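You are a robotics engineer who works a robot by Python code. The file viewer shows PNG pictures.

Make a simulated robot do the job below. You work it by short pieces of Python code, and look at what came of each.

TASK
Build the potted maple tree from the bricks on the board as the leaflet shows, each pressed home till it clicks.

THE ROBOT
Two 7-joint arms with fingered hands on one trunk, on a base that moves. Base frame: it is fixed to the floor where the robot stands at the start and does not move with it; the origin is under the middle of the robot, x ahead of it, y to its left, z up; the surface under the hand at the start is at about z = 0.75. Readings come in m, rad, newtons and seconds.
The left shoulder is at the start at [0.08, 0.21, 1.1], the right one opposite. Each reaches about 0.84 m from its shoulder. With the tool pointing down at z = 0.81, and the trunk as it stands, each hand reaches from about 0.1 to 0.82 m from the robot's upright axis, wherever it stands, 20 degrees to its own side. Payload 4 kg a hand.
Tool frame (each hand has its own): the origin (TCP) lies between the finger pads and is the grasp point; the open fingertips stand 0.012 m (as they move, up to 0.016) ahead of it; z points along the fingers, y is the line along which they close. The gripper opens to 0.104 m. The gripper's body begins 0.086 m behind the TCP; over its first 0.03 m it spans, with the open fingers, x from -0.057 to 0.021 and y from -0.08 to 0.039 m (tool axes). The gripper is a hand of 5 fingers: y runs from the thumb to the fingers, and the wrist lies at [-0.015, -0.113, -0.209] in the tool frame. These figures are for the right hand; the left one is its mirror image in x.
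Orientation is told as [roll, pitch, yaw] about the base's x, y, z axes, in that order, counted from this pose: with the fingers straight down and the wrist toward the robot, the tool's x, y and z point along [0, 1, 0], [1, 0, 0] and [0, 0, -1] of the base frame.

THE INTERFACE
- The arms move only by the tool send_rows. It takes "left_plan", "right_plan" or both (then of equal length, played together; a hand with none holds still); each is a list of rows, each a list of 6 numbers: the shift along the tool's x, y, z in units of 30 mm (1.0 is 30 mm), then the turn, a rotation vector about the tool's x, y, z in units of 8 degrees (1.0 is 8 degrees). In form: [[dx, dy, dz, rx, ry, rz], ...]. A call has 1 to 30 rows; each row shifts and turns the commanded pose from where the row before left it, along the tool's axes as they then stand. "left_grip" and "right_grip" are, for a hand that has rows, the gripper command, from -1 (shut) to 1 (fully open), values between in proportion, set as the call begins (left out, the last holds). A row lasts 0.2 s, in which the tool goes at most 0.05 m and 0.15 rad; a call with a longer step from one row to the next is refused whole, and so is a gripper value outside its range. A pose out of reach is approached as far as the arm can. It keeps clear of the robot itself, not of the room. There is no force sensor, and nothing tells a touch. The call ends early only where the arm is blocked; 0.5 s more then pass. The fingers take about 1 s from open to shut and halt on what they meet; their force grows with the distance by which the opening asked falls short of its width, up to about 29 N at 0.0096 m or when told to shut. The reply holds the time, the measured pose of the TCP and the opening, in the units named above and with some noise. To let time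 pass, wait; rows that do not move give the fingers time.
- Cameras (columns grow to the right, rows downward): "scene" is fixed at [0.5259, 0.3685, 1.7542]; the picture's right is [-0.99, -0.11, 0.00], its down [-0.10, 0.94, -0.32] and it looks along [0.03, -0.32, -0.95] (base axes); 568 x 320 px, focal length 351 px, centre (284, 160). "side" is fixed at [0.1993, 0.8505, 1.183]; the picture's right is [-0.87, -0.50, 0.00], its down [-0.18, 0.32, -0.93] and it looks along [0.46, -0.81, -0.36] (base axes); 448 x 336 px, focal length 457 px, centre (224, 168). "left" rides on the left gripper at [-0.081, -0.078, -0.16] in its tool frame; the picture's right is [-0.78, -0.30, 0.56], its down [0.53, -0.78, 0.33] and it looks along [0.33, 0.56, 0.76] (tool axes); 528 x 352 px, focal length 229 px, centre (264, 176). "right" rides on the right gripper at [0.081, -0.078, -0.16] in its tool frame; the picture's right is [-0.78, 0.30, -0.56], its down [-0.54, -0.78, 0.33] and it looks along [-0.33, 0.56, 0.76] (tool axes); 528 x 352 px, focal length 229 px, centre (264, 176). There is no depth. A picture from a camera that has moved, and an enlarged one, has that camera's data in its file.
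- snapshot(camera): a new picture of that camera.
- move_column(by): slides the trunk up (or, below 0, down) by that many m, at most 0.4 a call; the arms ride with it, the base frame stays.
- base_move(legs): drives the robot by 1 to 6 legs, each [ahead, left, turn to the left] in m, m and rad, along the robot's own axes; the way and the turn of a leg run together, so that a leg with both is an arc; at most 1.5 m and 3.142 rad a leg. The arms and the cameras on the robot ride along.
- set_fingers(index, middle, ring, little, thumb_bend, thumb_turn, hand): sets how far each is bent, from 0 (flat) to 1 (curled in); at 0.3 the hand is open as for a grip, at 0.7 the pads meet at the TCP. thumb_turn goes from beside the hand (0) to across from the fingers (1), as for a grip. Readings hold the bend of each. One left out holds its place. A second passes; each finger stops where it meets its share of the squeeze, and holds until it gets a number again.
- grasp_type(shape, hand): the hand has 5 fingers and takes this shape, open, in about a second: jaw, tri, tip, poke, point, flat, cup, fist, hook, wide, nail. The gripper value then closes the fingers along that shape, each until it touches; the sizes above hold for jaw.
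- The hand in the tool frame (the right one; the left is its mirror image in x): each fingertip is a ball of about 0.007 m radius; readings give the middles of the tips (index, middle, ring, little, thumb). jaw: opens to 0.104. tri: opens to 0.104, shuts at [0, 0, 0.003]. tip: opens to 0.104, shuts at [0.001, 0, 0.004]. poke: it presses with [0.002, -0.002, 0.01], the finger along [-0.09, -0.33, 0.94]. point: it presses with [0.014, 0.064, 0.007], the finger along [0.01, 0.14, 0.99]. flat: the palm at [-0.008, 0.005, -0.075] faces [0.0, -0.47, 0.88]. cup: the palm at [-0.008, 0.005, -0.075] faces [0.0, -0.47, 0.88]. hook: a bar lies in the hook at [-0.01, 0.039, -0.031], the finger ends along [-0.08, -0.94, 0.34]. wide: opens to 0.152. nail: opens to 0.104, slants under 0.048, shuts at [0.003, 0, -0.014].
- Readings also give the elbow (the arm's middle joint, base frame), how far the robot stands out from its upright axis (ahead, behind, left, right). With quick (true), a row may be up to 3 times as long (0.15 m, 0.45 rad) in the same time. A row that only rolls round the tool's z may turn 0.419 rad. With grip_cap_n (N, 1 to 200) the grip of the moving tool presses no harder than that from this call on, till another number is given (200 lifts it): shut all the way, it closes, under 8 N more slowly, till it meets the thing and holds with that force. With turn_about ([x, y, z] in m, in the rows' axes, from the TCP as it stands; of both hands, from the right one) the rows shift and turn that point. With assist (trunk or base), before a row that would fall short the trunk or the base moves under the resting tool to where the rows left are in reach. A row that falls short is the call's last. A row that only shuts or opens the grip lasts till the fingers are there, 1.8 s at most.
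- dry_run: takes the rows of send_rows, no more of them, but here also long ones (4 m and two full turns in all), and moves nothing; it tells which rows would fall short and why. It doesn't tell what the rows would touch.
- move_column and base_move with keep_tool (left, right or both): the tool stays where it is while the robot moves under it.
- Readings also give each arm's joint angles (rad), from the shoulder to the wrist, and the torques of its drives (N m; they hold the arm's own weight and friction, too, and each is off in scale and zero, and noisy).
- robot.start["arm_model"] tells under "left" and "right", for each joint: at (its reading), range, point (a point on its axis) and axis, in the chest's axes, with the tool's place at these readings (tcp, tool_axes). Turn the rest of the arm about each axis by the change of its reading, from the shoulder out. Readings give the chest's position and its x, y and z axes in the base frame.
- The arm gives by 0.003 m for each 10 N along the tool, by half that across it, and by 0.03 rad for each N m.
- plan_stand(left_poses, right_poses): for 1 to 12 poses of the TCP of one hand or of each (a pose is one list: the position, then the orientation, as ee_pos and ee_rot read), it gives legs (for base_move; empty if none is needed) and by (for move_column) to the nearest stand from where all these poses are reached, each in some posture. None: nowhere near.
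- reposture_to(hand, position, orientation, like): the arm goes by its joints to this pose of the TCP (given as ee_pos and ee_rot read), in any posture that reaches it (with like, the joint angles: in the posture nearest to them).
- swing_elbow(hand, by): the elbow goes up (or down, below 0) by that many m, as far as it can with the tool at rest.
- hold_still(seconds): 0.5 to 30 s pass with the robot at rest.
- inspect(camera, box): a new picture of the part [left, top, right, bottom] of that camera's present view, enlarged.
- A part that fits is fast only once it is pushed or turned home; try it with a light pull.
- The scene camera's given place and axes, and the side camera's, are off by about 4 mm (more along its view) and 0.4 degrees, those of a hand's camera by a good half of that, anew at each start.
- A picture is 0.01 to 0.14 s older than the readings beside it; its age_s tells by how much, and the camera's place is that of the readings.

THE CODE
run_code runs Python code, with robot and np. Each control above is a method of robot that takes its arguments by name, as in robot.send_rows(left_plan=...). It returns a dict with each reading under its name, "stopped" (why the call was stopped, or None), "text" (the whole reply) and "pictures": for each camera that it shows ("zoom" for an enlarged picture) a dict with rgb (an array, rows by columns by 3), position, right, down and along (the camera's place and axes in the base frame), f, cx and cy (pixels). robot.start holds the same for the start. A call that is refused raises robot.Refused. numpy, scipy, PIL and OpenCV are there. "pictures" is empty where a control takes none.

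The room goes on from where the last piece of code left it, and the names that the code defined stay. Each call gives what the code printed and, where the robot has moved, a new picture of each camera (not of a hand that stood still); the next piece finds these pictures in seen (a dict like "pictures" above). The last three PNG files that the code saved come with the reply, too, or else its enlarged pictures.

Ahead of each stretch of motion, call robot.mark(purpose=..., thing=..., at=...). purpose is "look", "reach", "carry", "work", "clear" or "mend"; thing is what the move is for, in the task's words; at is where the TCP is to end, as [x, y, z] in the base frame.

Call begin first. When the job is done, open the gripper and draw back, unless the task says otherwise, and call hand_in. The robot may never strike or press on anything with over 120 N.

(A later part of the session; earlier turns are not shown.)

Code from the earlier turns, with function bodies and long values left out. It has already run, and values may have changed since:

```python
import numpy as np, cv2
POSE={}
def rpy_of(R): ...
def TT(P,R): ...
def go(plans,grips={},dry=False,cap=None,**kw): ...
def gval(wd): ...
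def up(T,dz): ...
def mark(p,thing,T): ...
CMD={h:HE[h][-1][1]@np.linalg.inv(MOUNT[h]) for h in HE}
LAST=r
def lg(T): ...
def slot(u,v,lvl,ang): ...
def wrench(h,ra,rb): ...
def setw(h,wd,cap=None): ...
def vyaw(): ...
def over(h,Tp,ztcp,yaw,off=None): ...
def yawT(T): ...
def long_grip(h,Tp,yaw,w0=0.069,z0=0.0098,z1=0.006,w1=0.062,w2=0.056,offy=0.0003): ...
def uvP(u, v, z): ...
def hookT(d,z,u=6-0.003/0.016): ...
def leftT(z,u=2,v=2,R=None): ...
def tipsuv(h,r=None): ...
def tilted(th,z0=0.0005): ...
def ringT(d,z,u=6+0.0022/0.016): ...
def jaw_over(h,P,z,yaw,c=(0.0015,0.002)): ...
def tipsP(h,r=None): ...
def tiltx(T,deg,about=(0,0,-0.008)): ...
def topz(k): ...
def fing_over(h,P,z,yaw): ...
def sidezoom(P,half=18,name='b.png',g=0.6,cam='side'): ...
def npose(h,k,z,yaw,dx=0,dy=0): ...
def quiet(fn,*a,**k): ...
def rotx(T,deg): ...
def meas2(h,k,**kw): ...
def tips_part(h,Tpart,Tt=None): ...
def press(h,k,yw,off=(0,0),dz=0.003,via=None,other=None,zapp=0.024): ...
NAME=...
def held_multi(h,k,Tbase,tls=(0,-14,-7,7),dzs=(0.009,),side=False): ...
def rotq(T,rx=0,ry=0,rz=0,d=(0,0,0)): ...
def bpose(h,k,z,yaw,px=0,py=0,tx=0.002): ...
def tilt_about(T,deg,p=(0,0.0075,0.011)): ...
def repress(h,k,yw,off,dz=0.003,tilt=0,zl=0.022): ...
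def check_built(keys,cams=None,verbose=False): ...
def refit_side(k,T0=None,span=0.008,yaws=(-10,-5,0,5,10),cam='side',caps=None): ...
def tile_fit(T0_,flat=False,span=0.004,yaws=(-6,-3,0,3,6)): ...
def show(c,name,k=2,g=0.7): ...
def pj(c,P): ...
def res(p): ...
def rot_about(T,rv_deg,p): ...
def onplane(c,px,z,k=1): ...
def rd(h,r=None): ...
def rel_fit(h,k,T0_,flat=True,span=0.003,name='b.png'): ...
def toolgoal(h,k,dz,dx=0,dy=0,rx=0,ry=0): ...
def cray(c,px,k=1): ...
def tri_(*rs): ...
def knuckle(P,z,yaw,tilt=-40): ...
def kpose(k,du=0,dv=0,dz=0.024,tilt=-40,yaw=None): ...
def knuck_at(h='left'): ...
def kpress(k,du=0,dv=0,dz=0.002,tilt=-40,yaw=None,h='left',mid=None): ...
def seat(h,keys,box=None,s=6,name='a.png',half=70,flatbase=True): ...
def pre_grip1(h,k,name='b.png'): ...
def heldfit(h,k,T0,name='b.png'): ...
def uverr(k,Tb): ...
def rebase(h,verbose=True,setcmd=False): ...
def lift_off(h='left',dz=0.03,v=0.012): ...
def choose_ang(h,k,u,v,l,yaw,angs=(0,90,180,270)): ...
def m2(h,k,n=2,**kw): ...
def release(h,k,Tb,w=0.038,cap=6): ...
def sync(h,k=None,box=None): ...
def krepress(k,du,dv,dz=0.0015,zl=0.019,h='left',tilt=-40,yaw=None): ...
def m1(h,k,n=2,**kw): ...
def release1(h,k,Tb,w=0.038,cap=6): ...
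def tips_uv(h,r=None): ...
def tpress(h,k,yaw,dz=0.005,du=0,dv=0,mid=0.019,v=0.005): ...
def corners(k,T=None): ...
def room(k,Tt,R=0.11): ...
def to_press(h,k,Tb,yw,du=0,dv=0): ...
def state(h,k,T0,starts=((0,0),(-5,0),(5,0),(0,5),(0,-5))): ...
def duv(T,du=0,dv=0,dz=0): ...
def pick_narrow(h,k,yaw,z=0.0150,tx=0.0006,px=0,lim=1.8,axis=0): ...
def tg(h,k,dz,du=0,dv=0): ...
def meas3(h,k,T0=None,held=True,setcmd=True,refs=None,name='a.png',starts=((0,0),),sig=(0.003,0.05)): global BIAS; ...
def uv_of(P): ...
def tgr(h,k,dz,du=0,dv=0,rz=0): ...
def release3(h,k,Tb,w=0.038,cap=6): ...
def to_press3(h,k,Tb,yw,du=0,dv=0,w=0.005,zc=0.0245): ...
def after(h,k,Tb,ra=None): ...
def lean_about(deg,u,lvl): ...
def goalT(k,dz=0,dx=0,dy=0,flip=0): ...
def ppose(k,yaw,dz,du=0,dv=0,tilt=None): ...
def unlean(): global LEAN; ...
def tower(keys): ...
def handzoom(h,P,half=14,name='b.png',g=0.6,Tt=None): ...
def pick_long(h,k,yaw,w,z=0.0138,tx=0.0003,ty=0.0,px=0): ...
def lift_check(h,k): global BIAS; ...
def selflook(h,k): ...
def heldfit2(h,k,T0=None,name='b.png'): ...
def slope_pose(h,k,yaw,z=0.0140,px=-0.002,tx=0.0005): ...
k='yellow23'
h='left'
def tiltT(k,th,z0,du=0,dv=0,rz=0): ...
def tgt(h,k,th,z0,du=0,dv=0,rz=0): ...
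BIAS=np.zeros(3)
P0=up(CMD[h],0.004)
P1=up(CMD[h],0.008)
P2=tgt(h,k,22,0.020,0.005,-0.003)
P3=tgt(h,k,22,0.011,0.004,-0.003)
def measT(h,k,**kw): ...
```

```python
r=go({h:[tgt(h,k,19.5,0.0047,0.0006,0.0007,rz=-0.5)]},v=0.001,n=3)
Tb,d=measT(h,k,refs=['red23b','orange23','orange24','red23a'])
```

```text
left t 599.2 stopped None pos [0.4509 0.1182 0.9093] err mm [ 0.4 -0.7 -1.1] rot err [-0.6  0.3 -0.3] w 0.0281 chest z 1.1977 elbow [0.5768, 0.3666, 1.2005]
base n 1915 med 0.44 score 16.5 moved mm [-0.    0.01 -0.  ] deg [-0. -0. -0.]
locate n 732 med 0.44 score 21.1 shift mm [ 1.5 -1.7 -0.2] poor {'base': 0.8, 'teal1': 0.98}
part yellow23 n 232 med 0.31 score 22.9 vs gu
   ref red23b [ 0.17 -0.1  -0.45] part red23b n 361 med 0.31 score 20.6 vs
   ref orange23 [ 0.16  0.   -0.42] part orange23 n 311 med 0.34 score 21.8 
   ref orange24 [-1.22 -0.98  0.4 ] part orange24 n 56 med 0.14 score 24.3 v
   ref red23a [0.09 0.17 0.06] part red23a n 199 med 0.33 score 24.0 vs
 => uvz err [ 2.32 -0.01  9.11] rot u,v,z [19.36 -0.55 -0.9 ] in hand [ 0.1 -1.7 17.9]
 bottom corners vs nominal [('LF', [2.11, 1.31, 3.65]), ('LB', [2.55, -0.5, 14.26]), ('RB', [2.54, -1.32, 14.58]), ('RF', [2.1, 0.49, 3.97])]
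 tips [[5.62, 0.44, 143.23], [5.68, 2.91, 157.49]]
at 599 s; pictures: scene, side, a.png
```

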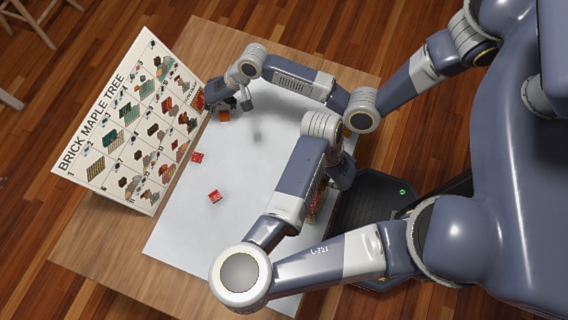

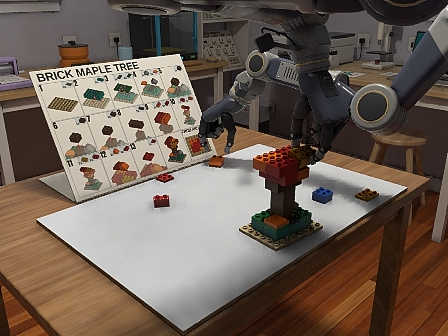

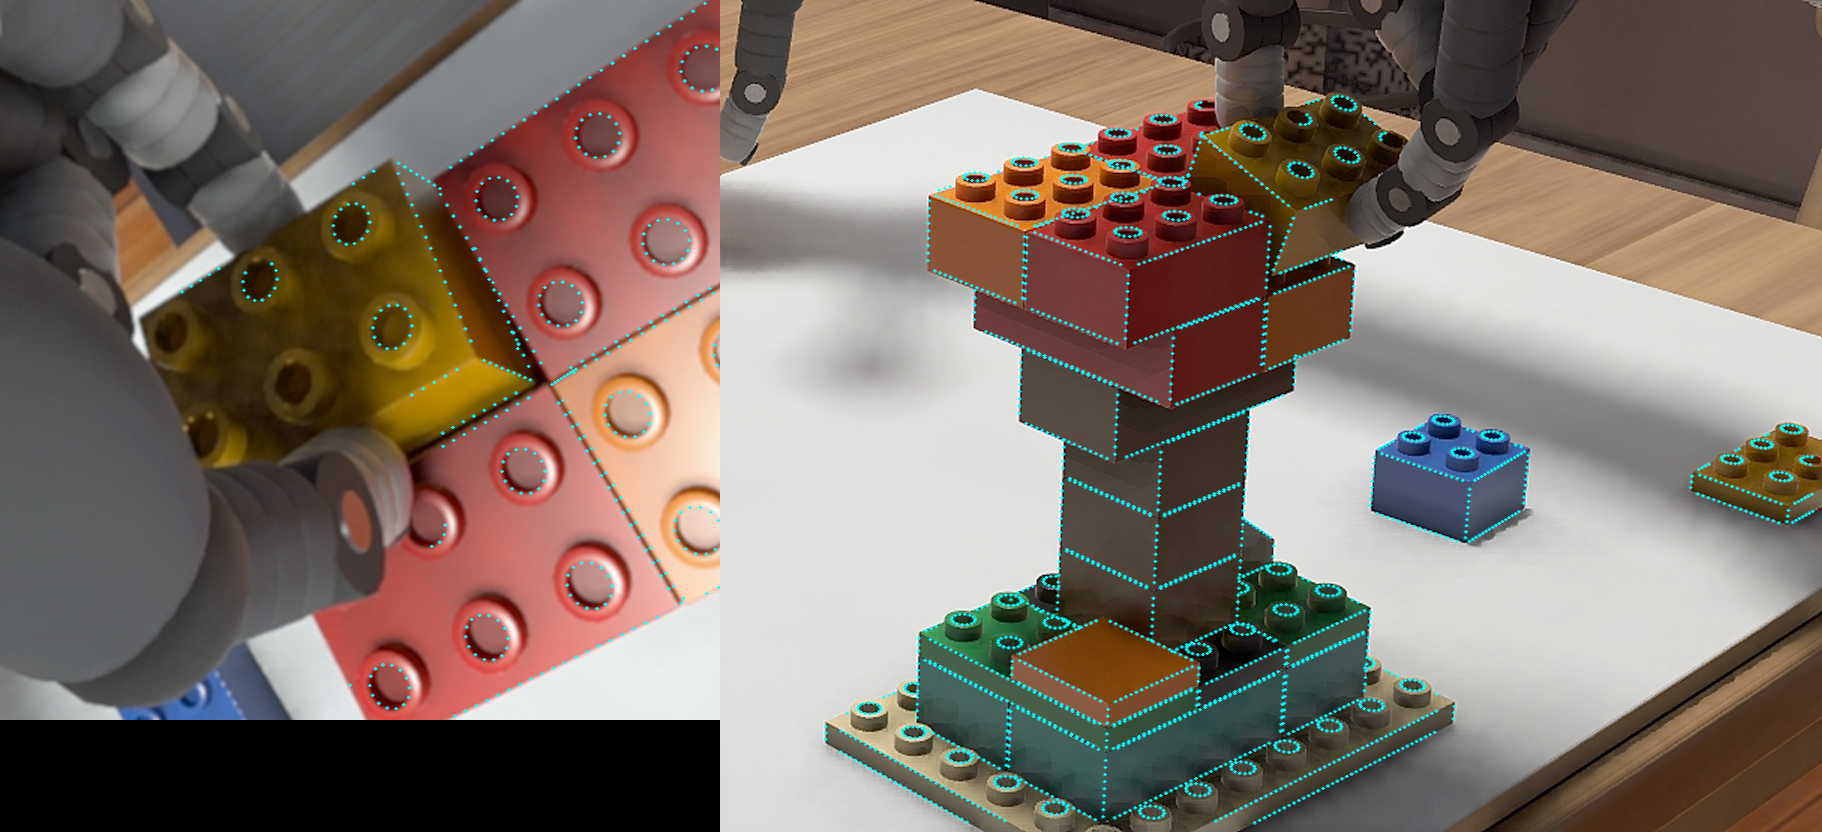

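```python
r=go({h:[tgt(h,k,19.5,0.0039,0.0003,0.0009,rz=-0.3)]},v=0.001,n=3)
Tb,d=measT(h,k,refs=['red23b','orange23','red23a'])
```

```text
left t 600.5 stopped None pos [0.4512 0.121  0.9112] err mm [0.3 1.8 1.5] rot err [-0.2  0.4 -0.1] w 0.0281 chest z 1.1977 elbow [0.5769, 0.3707, 1.204]
base n 1920 med 0.43 score 16.5 moved mm [ 0.  0. -0.] deg [-0.   -0.   -0.01]
locate n 796 med 0.47 score 20.8 shift mm [ 0.8 -2.2  1.8] poor {'base': 0.73, 'teal1': 1.24, 'green1': 0.82}
part yellow23 n 218 med 0.33 score 22.8 vs gu
   ref red23b [ 0.16 -0.09 -0.47] part red23b n 360 med 0.29 score 20.2 vs
   ref orange23 [ 0.18  0.02 -0.44] part orange23 n 313 med 0.35 score 21.4 
   ref red23a [0.11 0.19 0.01] part red23a n 182 med 0.3 score 24.0 vs 
 => uvz err [-0.17 -0.8  10.18] rot u,v,z [19.04 -0.74 -0.53] in hand [ 0.3 -1.6 17.9]
 bottom corners vs nominal [('LF', [-0.28, 0.35, 4.69]), ('LB', [-0.06, -1.4, 15.13]), ('RB', [-0.06, -1.94, 15.67]), ('RF', [-0.29, -0.19, 5.23])]
 tips [[5.47, 0.39, 144.12], [5.51, 2.87, 158.25]]
at 601 s; pictures: scene, side, a.png
```

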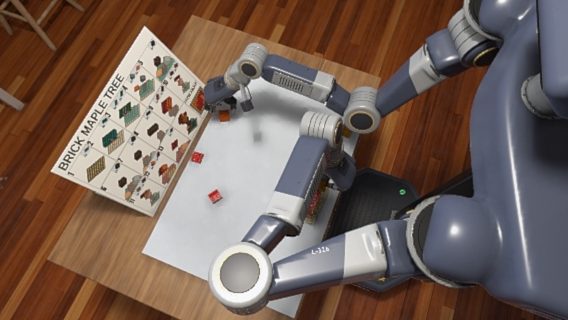

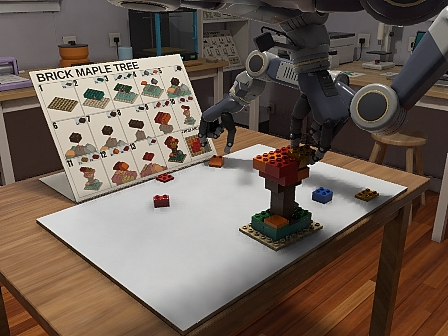

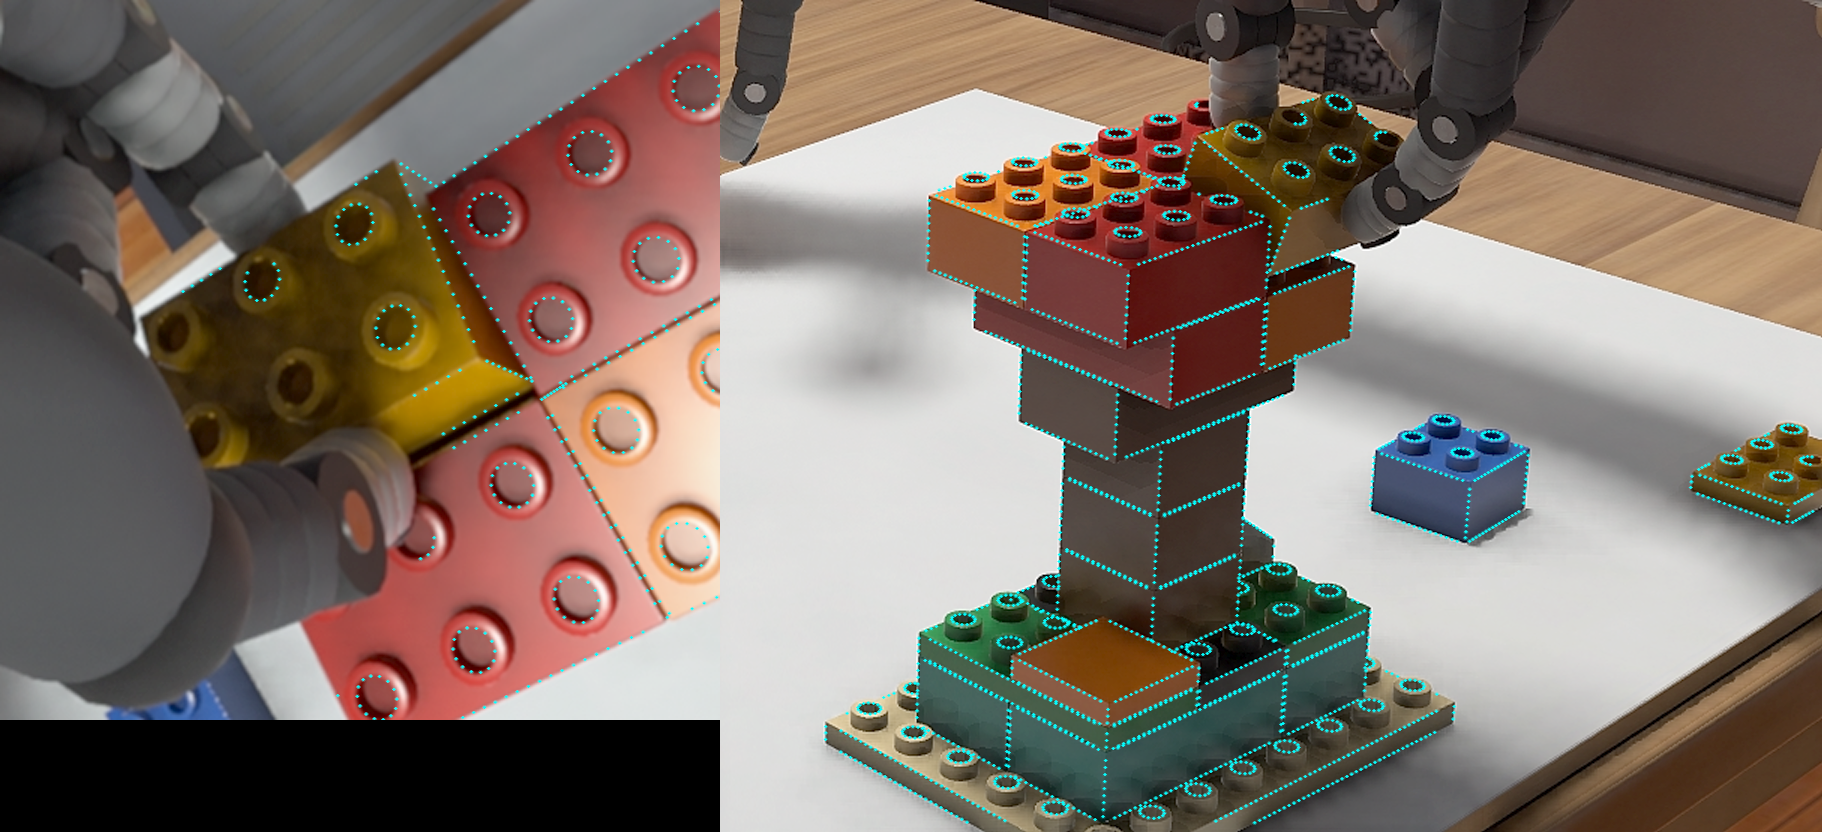

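```python
r=go({h:[tgt(h,k,19,0.0037,0.0000,0.0009,rz=-0.3)]},v=0.001,n=3)
Tb,d=measT(h,k,refs=['red23b','orange23','red23a'])
```

```text
left t 601.9 stopped None pos [0.452  0.1208 0.9099] err mm [0.8 1.4 0.8] rot err [-0.5  0.1  0.3] w 0.0281 chest z 1.1978 elbow [0.5779, 0.3666, 1.2018]
base n 1915 med 0.42 score 16.7 moved mm [-0.05  0.11 -0.  ] deg [-0.   -0.   -0.07]
locate n 728 med 0.41 score 20.9 shift mm [ 1.9 -1.5  1.2] poor {'base': 0.75, 'teal1': 0.88}
part yellow23 n 217 med 0.33 score 22.8 vs gu
   ref red23b [ 0.15 -0.1  -0.41] part red23b n 361 med 0.3 score 20.4 vs 
   ref orange23 [ 0.15 -0.01 -0.4 ] part orange23 n 312 med 0.31 score 21.7 
   ref red23a [ 0.07  0.17 -0.02] part red23a n 179 med 0.31 score 24.1 vs
 => uvz err [-0.22  0.73  9.08] rot u,v,z [19.22 -0.23 -0.47] in hand [ 0.5 -1.6 18. ]
 bottom corners vs nominal [('LF', [-0.34, 1.83, 3.76]), ('LB', [-0.1, 0.05, 14.29]), ('RB', [-0.1, -0.37, 14.41]), ('RF', [-0.34, 1.41, 3.88])]
 tips [[5.47, 0.49, 143.07], [5.5, 2.97, 157.3]]
at 602 s; pictures: scene, side, a.png
```

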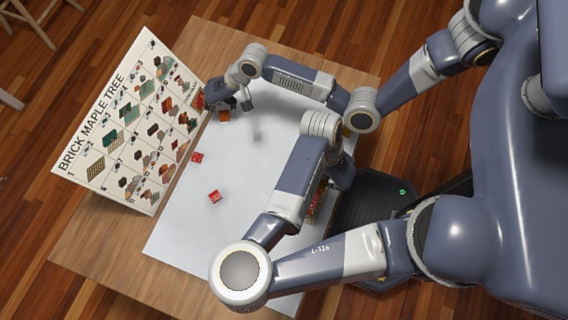

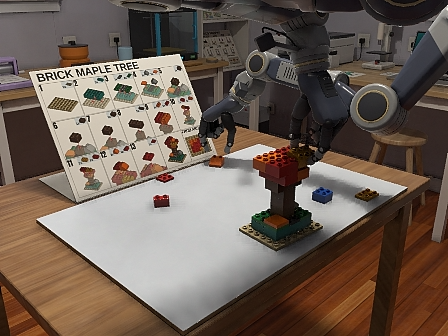

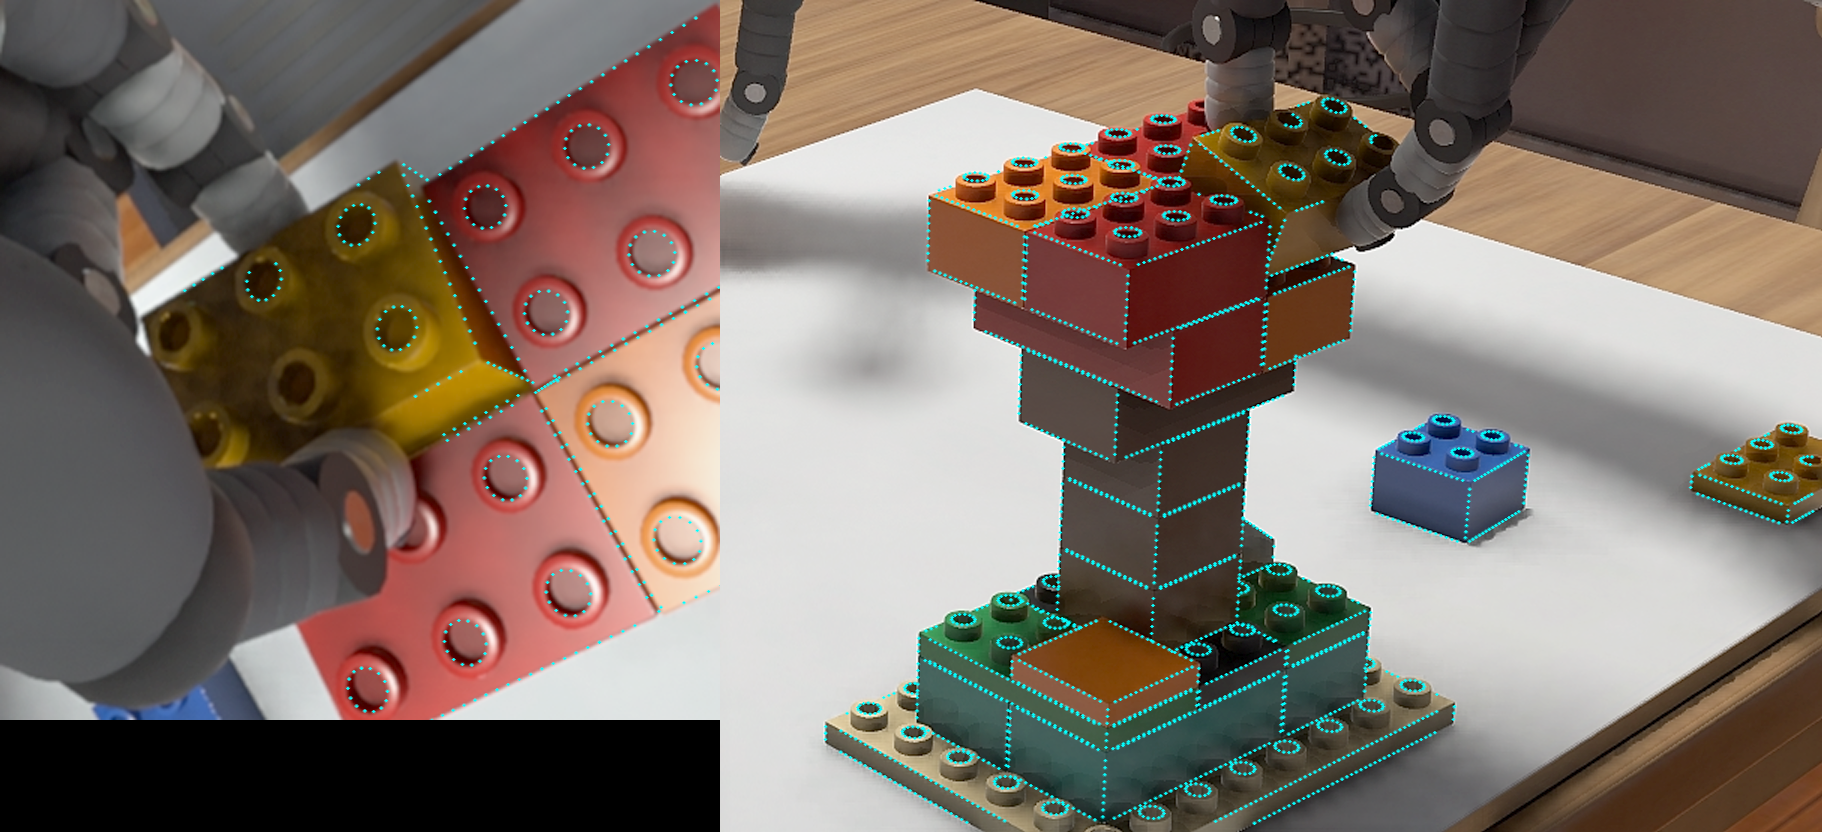

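```python
r=setw(h,0.0325,6)
r=setw(h,0.0362,6)
Tb,d=measT(h,k,T0=tiltT(k,12,0.0035,0,0.0007),held=False,refs=['red23b','orange23','red23a'],starts=((0,0),(-6,0),(6,0),(-12,0),(12,0)),sig=(0.004,0.15))
```

```text
left t 602.7 stopped None pos [0.4528 0.1203 0.9096] err mm [0.9 0.6 0.2] rot err [-0.3  0.2  0.1] w 0.0314 chest z 1.1977 elbow [0.578, 0.3666, 1.2059]
[[-0.0003, 0.0216, 0.0049], [0.0084, -0.0017, -0.0589], [0.0007, -0.0238, 0.0024]] [0.58, 1.0, 1.0, 1.0, 0.58, 1.0] [0.56, 8.21, 1.64, 0.06, 0.15, -0.05, 0.02]
left t 603.3 stopped None pos [0.4542 0.1198 0.9085] err mm [ 2.3  0.1 -0.9] rot err [-0.3  0.2  0.1] w 0.0355 chest z 1.1977 elbow [0.578, 0.3666, 1.2059]
[[-0.0001, 0.0242, 0.0048], [0.0084, -0.0017, -0.0589], [0.001, -0.0269, 0.0025]] [0.57, 1.0, 1.0, 1.0, 0.57, 1.0] [0.43, 8.5, 1.94, 0.58, 0.36, -0.11, 0.04]
base n 1908 med 0.42 score 16.5 moved mm [ 0.01 -0.   -0.  ] deg [-0. -0. -0.]
locate n 706 med 0.42 score 20.9 shift mm [ 1.7 -0.5  0.8] poor {'base': 0.71, 'teal1': 0.92}
part yellow23 n 247 med 0.28 score 22.6 vs gu
   ref red23b [ 0.2  -0.09 -0.44] part red23b n 360 med 0.3 score 20.3 vs 
   ref orange23 [ 0.16 -0.02 -0.41] part orange23 n 313 med 0.33 score 22.0 
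   ref red23a [ 0.07  0.18 -0.  ] part red23a n 174 med 0.29 score 24.0 vs
 => uvz err [ 0.03 -0.05  5.28] rot u,v,z [12.73  0.76  0.37] in hand [ 1.   0.2 20. ]
 bottom corners vs nominal [('LF', [0.11, 0.16, 2.05]), ('LB', [-0.05, -0.63, 9.11]), ('RB', [-0.05, -0.25, 8.51]), ('RF', [0.11, 0.54, 1.46])]
 tips [[5.45, 0.27, 139.27], [5.56, 3.23, 158.3]]
at 603 s; pictures: scene, left, side, a.png
```

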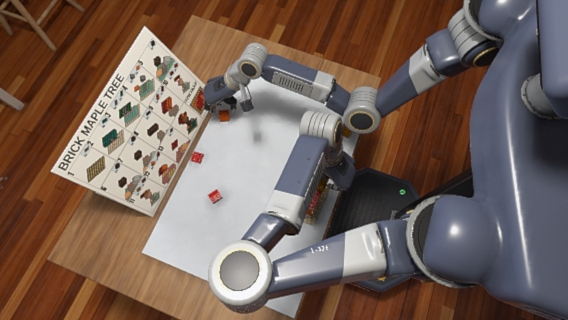

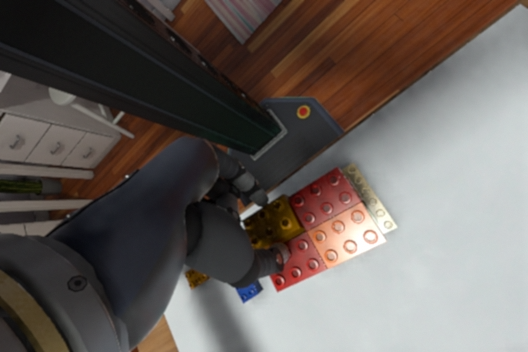

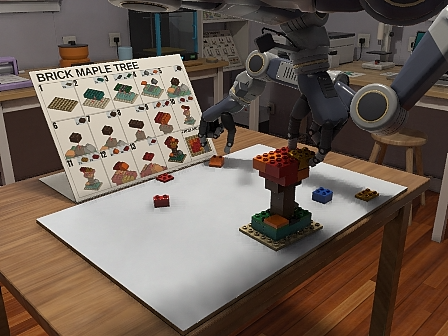

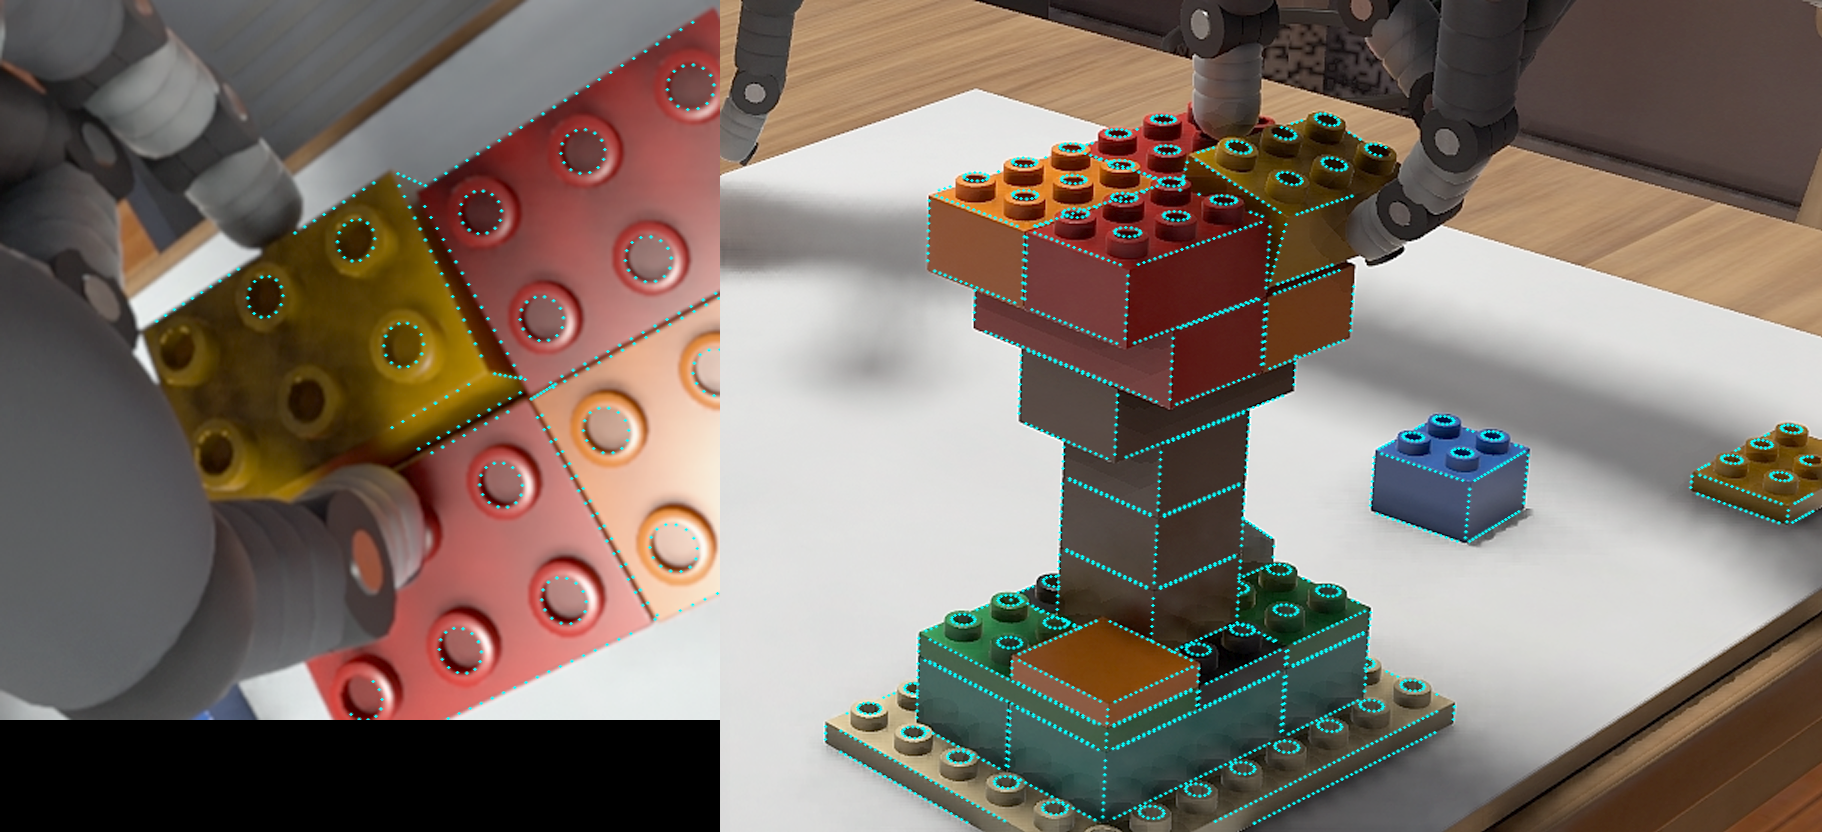

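```python
yw=vyaw()-180
def along(T,dz): return T@TT(np.array([0,0,dz]),np.eye(3))
P1=along(CMD[h],-0.012); P2=rot_about(along(CMD[h],-0.025),[-7,0,0],[0,0,0]); P3=ppose(k,yw,0.028,-0.5,0)
print([np.degrees(rpy_of(P[:3,:3])).round(1).tolist() for P in (CMD[h],P1,P2,P3)])
mark('work',NAME[k],ppose(k,yw,0.006,-0.5,0))
r=go({h:[P1,P2,P3]},dry=True,v=0.006,w=0.05,blend=0.004)
r=go({h:[P1,P2,P3]},grips={h:gval(0.040)},v=0.006,w=0.05,blend=0.004)
Tb,d=measT(h,k,T0=Tb,held=False,refs=['red23b','orange23','red23a'],starts=((0,0),(-6,0),(6,0)),sig=(0.004,0.15))
```

```text
[[-1.8, 19.3, 159.5], [-1.8, 19.3, 159.5], [-1.7, 12.3, 159.7], [0.0, -2.5, 160.1]]
12 rows; every row is in reach
left fingertips at the last pose, as now bent (base frame): [[0.436, 0.135, 0.933], [0.461, 0.118, 0.995], [0.458, 0.101, 1.001], [0.454, 0.09, 1.007], [0.484, 0.117, 0.932]]
left t 606.2 stopped None pos [0.4621 0.125  0.9325] err mm [1.  0.2 1. ] rot err [-0.1  0.   0.1] w 0.0407 chest z 1.2012 elbow [0.5727, 0.368, 1.1825]
base n 1943 med 0.45 score 16.0 moved mm [ 0.01  0.02 -0.  ] deg [-0.   -0.    0.05]
locate n 1885 med 0.42 score 19.9 shift mm [ 2.  -2.4 -0.3] poor {'teal3': 0.83, 'green1': 1.44, 'green2': 1.1
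part yellow23 n 251 med 0.29 score 22.7 vs gu
   ref red23b [ 0.13 -0.18 -0.44] part red23b n 388 med 0.34 score 21.2 vs
   ref orange23 [-0.01 -0.05 -0.3 ] part orange23 n 389 med 0.39 score 23.0 
   ref red23a [-0.09  0.11  0.23] part red23a n 236 med 0.28 score 22.2 vs
 => uvz err [ 0.02 -0.13  5.24] rot u,v,z [12.87  0.93  0.39] in hand [ 7.7 -2.6 42.1]
 bottom corners vs nominal [('LF', [0.11, 0.07, 2.05]), ('LB', [-0.05, -0.73, 9.18]), ('RB', [-0.06, -0.32, 8.44]), ('RF', [0.1, 0.48, 1.31])]
 tips [[5.01, 0.24, 172.55], [5.05, 3.67, 171.37]]
at 606 s; pictures: scene, left, side, a.png
```

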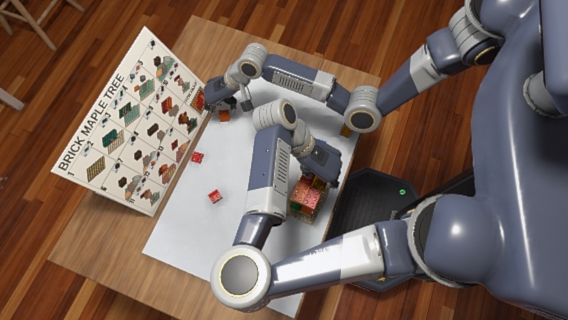

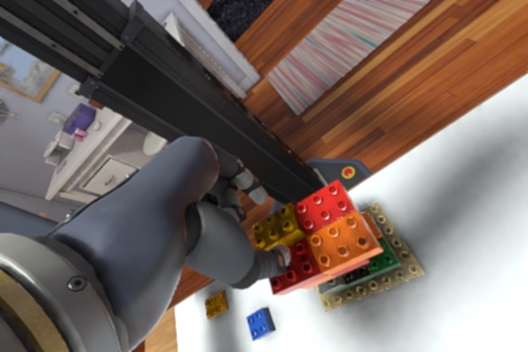

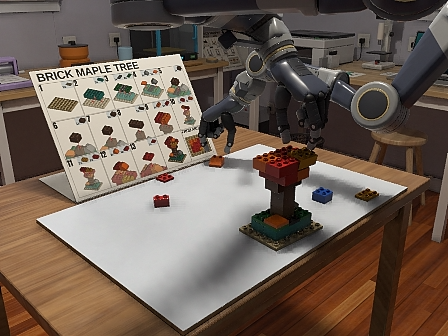

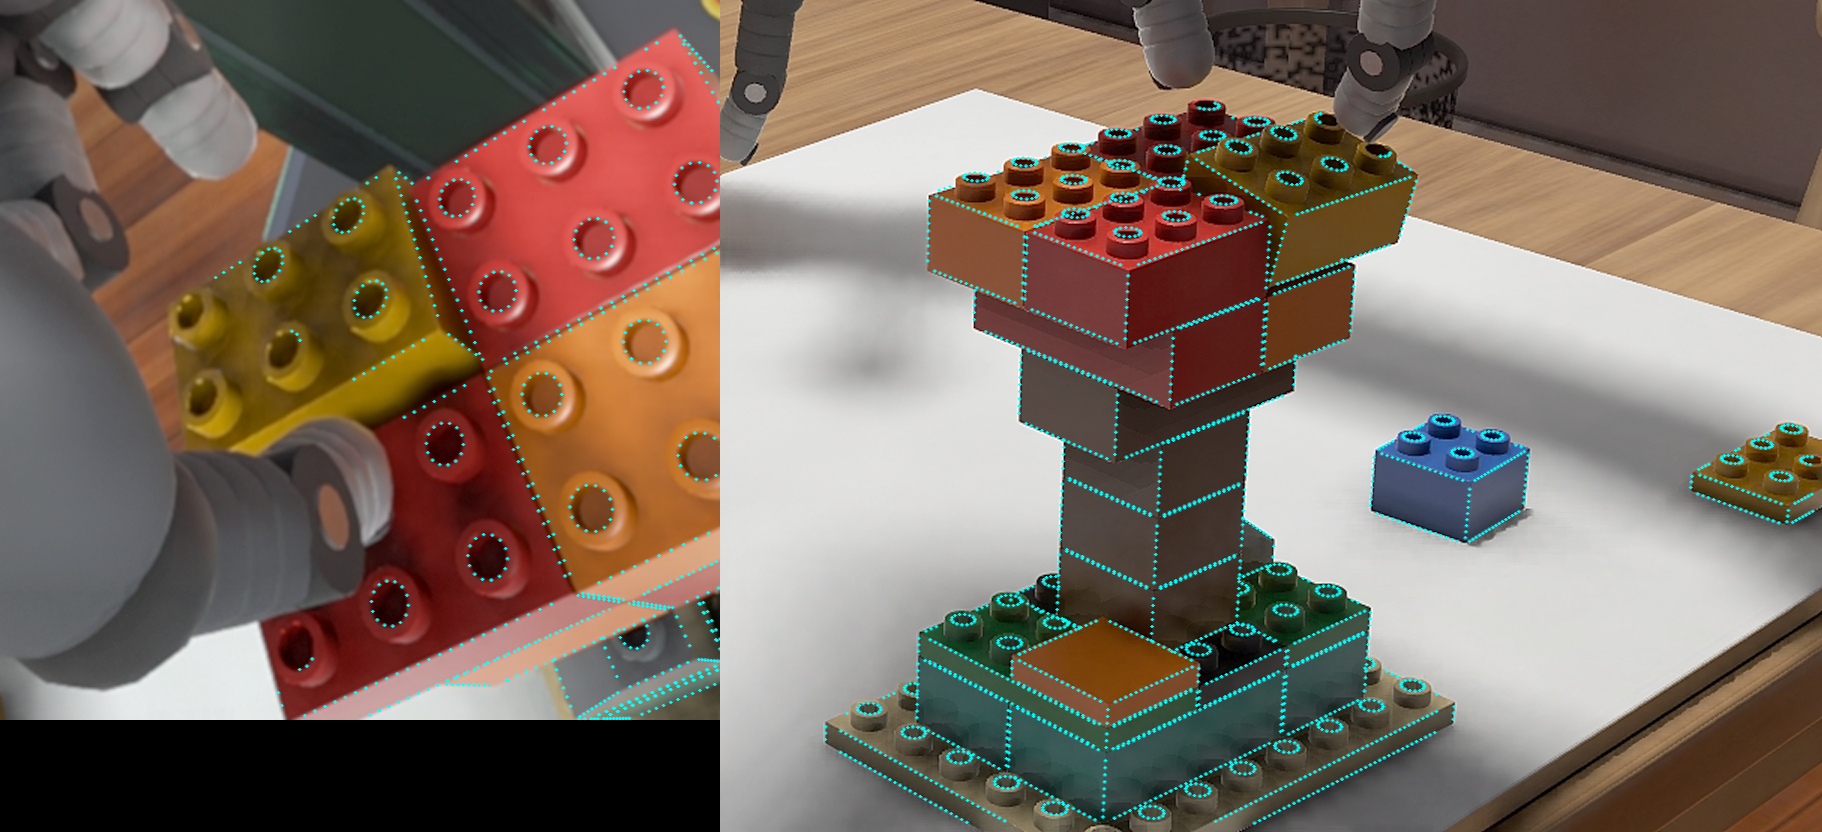

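```python
r=go({h:[ppose(k,yw,0.0255,-0.5,-0.40)]},grips={h:gval(0.006)},cap=200,v=0.003,n=3)
Tb,d=measT(h,k,T0=Tb,held=False,refs=['red23b','orange23','red23a'],sig=(0.004,0.15))
print(r['left_fingertips'])
```

```text
left t 607.3 stopped None pos [0.4573 0.1293 0.9305] err mm [2.2 2.3 1.5] rot err [-0.2 -0.1  0.2] w 0.0088 chest z 1.2012 elbow [0.5747, 0.3717, 1.1807]
base n 1925 med 0.44 score 15.9 moved mm [-0.    0.01 -0.  ] deg [-0.   -0.   -0.01]
locate n 1952 med 0.43 score 20.0 shift mm [ 3.4 -3.   0.5] poor {'teal3': 0.79, 'green1': 1.29, 'black': 0.83
part yellow23 n 201 med 0.24 score 22.8 vs gu
   ref red23b [ 0.14 -0.16 -0.43] part red23b n 389 med 0.3 score 21.1 vs 
   ref orange23 [-0.04 -0.05 -0.29] part orange23 n 392 med 0.38 score 23.1 
   ref red23a [0.03 0.11 0.1 ] part red23a n 254 med 0.34 score 22.1 vs
 => uvz err [-0.02 -0.14  5.21] rot u,v,z [12.78  0.9   0.34] in hand [ 9.  -7.3 39.6]
 bottom corners vs nominal [('LF', [0.05, 0.08, 2.03]), ('LB', [-0.08, -0.72, 9.11]), ('RB', [-0.09, -0.35, 8.4]), ('RF', [0.04, 0.44, 1.32])]
 tips [[4.88, 0.93, 169.47], [4.97, 2.45, 169.35]]
[[-0.001, 0.0113, 0.0039], [0.0097, -0.0035, -0.0472], [0.0248, -0.0069, -0.0553], [0.036, -0.0077, -0.061], [0.0004, -0.0131, 0.0029]]
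at 607 s; pictures: scene, left, side, a.png
```

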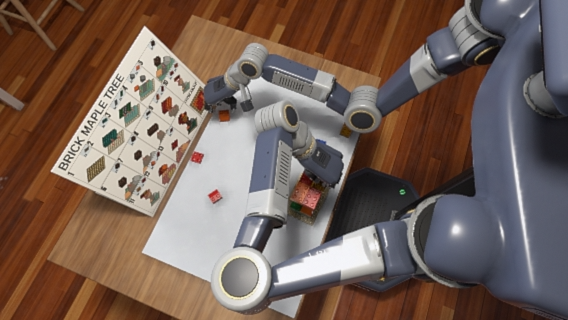

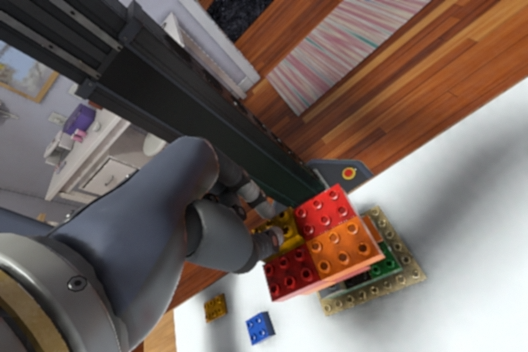

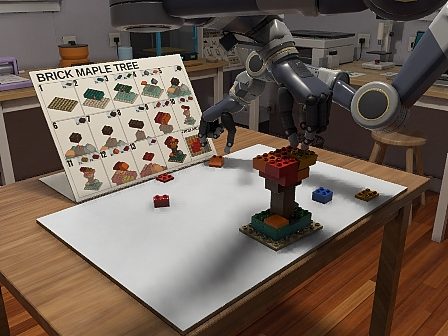

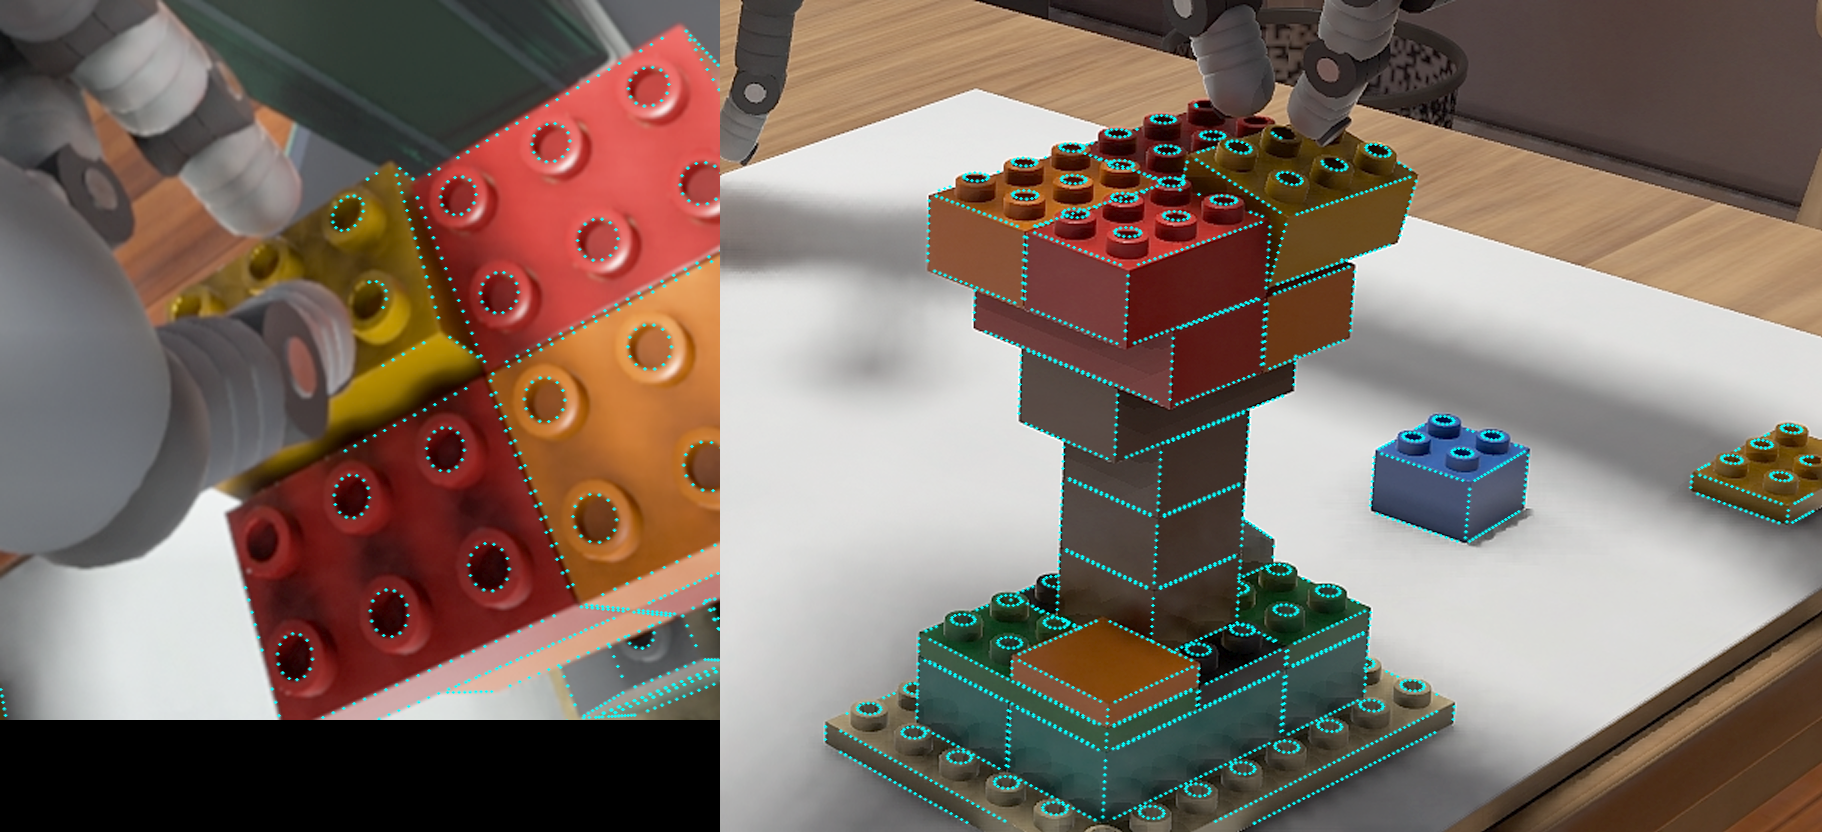

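```python
ra=LAST
r=go({h:[ppose(k,yw,0.0213,-0.5,-0.42),ppose(k,yw,0.0158,-0.5,-0.04)]},v=0.0018,blend=0.001)
print(wrench(h,ra,r))
Tb,d=measT(h,k,T0=tiltT(k,4,0.0025,0,0),held=False,setcmd=False,refs=['red23b','orange23','red23a'],starts=((0,0),(-5,0),(5,0),(9,0),(-9,0)),sig=(0.004,0.15))
print(r['left_fingertips'])
```

```text
left t 609.6 stopped None pos [0.4602 0.1261 0.9194] err mm [-0.3  1.   0.1] rot err [-0.6 -0.1  0.2] w 0.0081 chest z 1.2012 elbow [0.5761, 0.3733, 1.1744]
(array([ 0.0732, -0.1738, -1.1701]), array([ 0.08, -0.11, -0.  , -0.14,  0.02,  0.01,  0.03]))
base n 1907 med 0.45 score 15.8 moved mm [-0.02 -0.01 -0.  ] deg [-0.   -0.   -0.02]
locate n 1910 med 0.44 score 20.1 shift mm [ 2.  -2.7  0.6] poor {'teal3': 0.88, 'green1': 1.31, 'green2': 1.4
part yellow23 n 142 med 0.19 score 22.1 vs gu
   ref red23b [ 0.15 -0.2  -0.44] part red23b n 390 med 0.33 score 21.1 vs
   ref orange23 [-0.03 -0.06 -0.31] part orange23 n 392 med 0.38 score 23.1 
   ref red23a [0.01 0.11 0.14] part red23a n 212 med 0.34 score 22.0 vs
 => uvz err [0.12 0.06 3.58] rot u,v,z [1.72 0.25 0.3 ] in hand [ 7.7 -3.1 32.1]
 bottom corners vs nominal [('LF', [0.2, -0.06, 3.2]), ('LB', [0.04, -0.07, 4.16]), ('RB', [0.04, 0.18, 3.96]), ('RF', [0.2, 0.2, 3.0])]
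 tips [[4.92, 1.36, 160.32], [5.0, 2.68, 158.9]]
[[-0.0012, 0.0096, 0.0031], [0.0097, -0.0035, -0.0472], [0.0248, -0.0069, -0.0553], [0.0363, -0.0077, -0.0619], [0.0, -0.0115, 0.0036]]
at 610 s; pictures: scene, left, side, a.png
```

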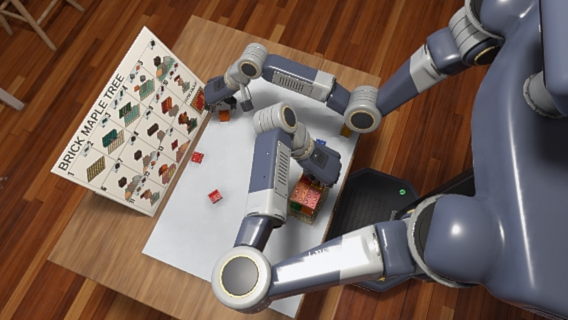

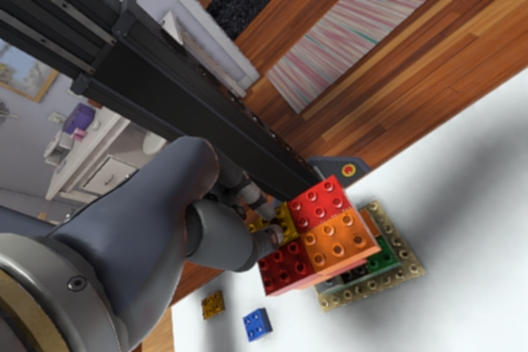

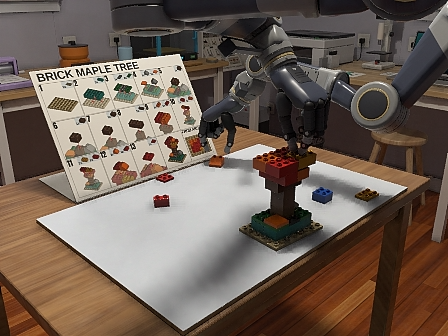

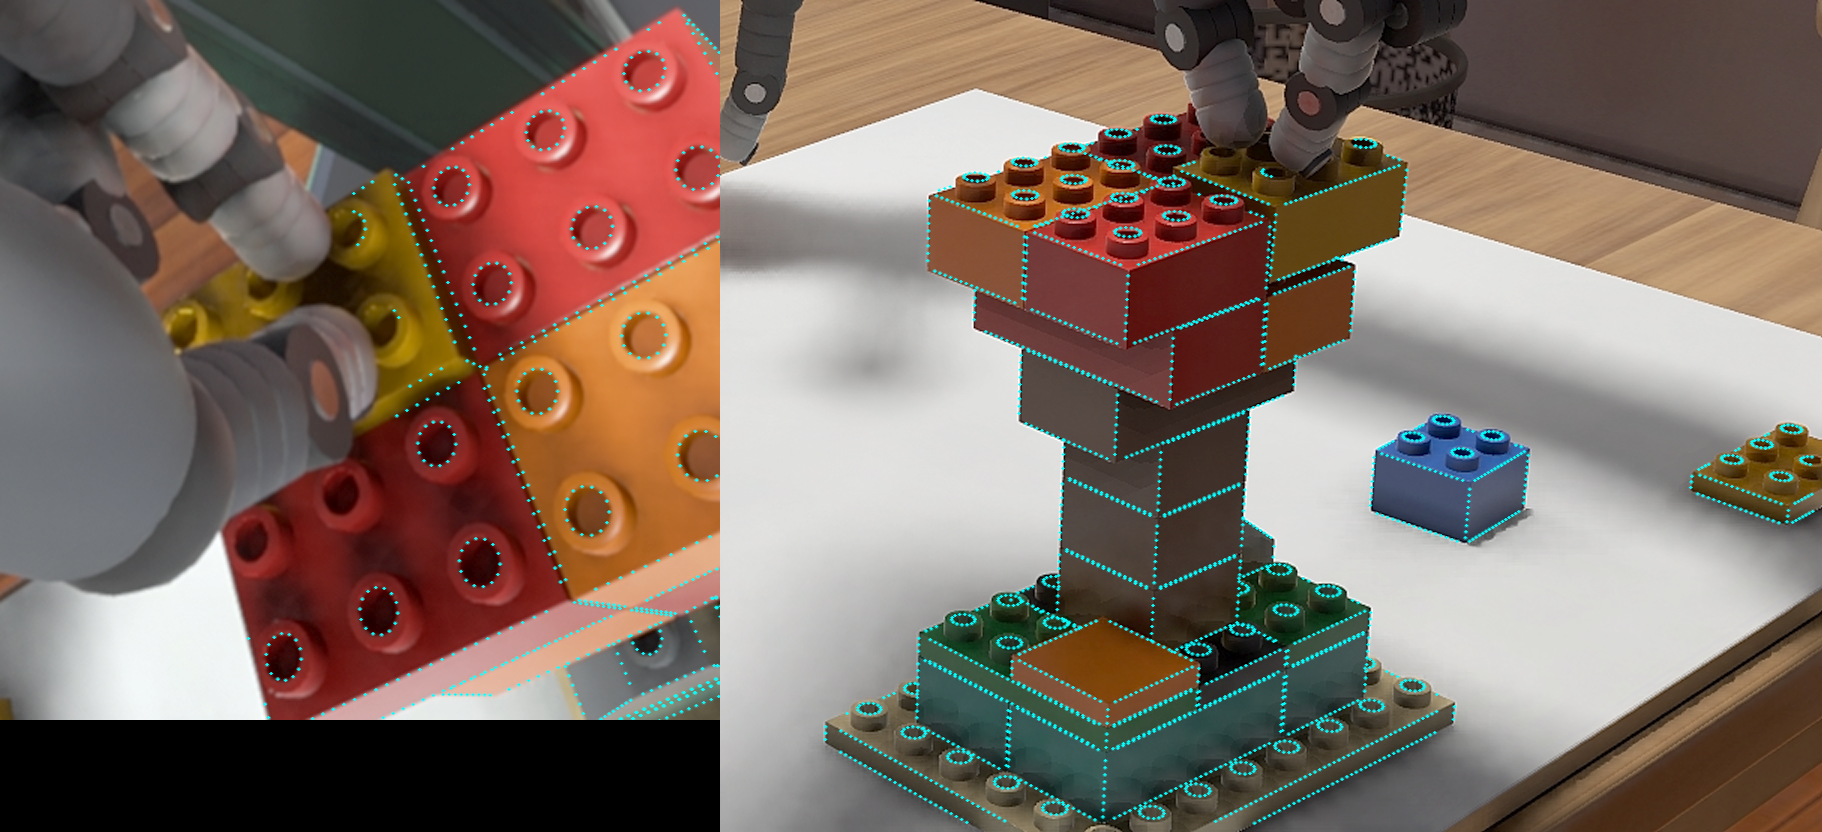

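```python
r=go({h:[ppose(k,yw,0.0058,-0.5,-0.03)]},v=0.003)
print(wrench(h,ra,r))
Tb,d=after(h,k,Tb); tower(['brownA','brownC','brown24','red24'])
```

```text
left t 610.9 stopped None pos [0.4608 0.1264 0.9148] err mm [0.2 1.4 5.5] rot err [-0.6  0.1  0.2] w 0.0074 chest z 1.196 elbow [0.575, 0.3679, 1.1738]
(array([ -1.3024,   1.4278, -13.5277]), array([ 0.07,  0.08,  0.09,  0.35, -0.05,  0.06,  0.08]))
base n 1890 med 0.43 score 16.2 moved mm [-0.15 -0.12 -0.  ] deg [-0.   -0.    0.09]
locate n 1872 med 0.39 score 19.9 shift mm [ 2.9 -0.3 -0.3] poor {'teal2': 0.73, 'teal3': 1.09, 'green1': 1.45
part yellow23 n 114 med 0.17 score 20.8 vs gu
   ref red24 [ 0.33  0.15 -0.35] part red24 n 137 med 0.23 score 17.2 vs 
   ref orange24 [ 0.31  0.01 -0.29] part orange24 n 99 med 0.26 score 18.0 v
   ref red23a [-0.12  0.07  0.07] part red23a n 212 med 0.34 score 21.7 vs
   ref orange23 [ 0.03 -0.06 -0.11] part orange23 n 391 med 0.29 score 23.3 
   ref red23b [ 0.12 -0.18 -0.32] part red23b n 367 med 0.25 score 21.4 vs
 => uvz err [ 0.11 -0.16  0.02] rot u,v,z [ 0.23 -0.17  0.07] in hand [ 8.1 -2.7 30.1]
corners [([4.02, 0.99], -0.1), ([4.01, 2.99], 0.0), ([7.01, 2.99], 0.2), ([7.02, 0.99], 0.0)]
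tips [[4.93, 1.36, 154.32], [4.94, 2.58, 154.73]] top 147.2
brownA [-0.42 -0.34  0.35] [-0.44  0.72 -0.39] part brownA n 73 med 0.3 score 12.2 vs guess
brownC [-0.19 -0.17  0.03] [-0.27  0.31 -0.06] part brownC n 71 med 0.14 score 12.0 vs gues
brown24 [-0.32 -0.34  0.08] [0.03 0.37 0.15] part brown24 n 86 med 0.27 score 16.4 vs gue
red24 [-0.12 -0.34 -0.1 ] [ 0.38 -0.02  0.09] part red24 n 87 med 0.11 score 17.4 vs guess
at 611 s; pictures: scene, left, side, a.png, c.png
```

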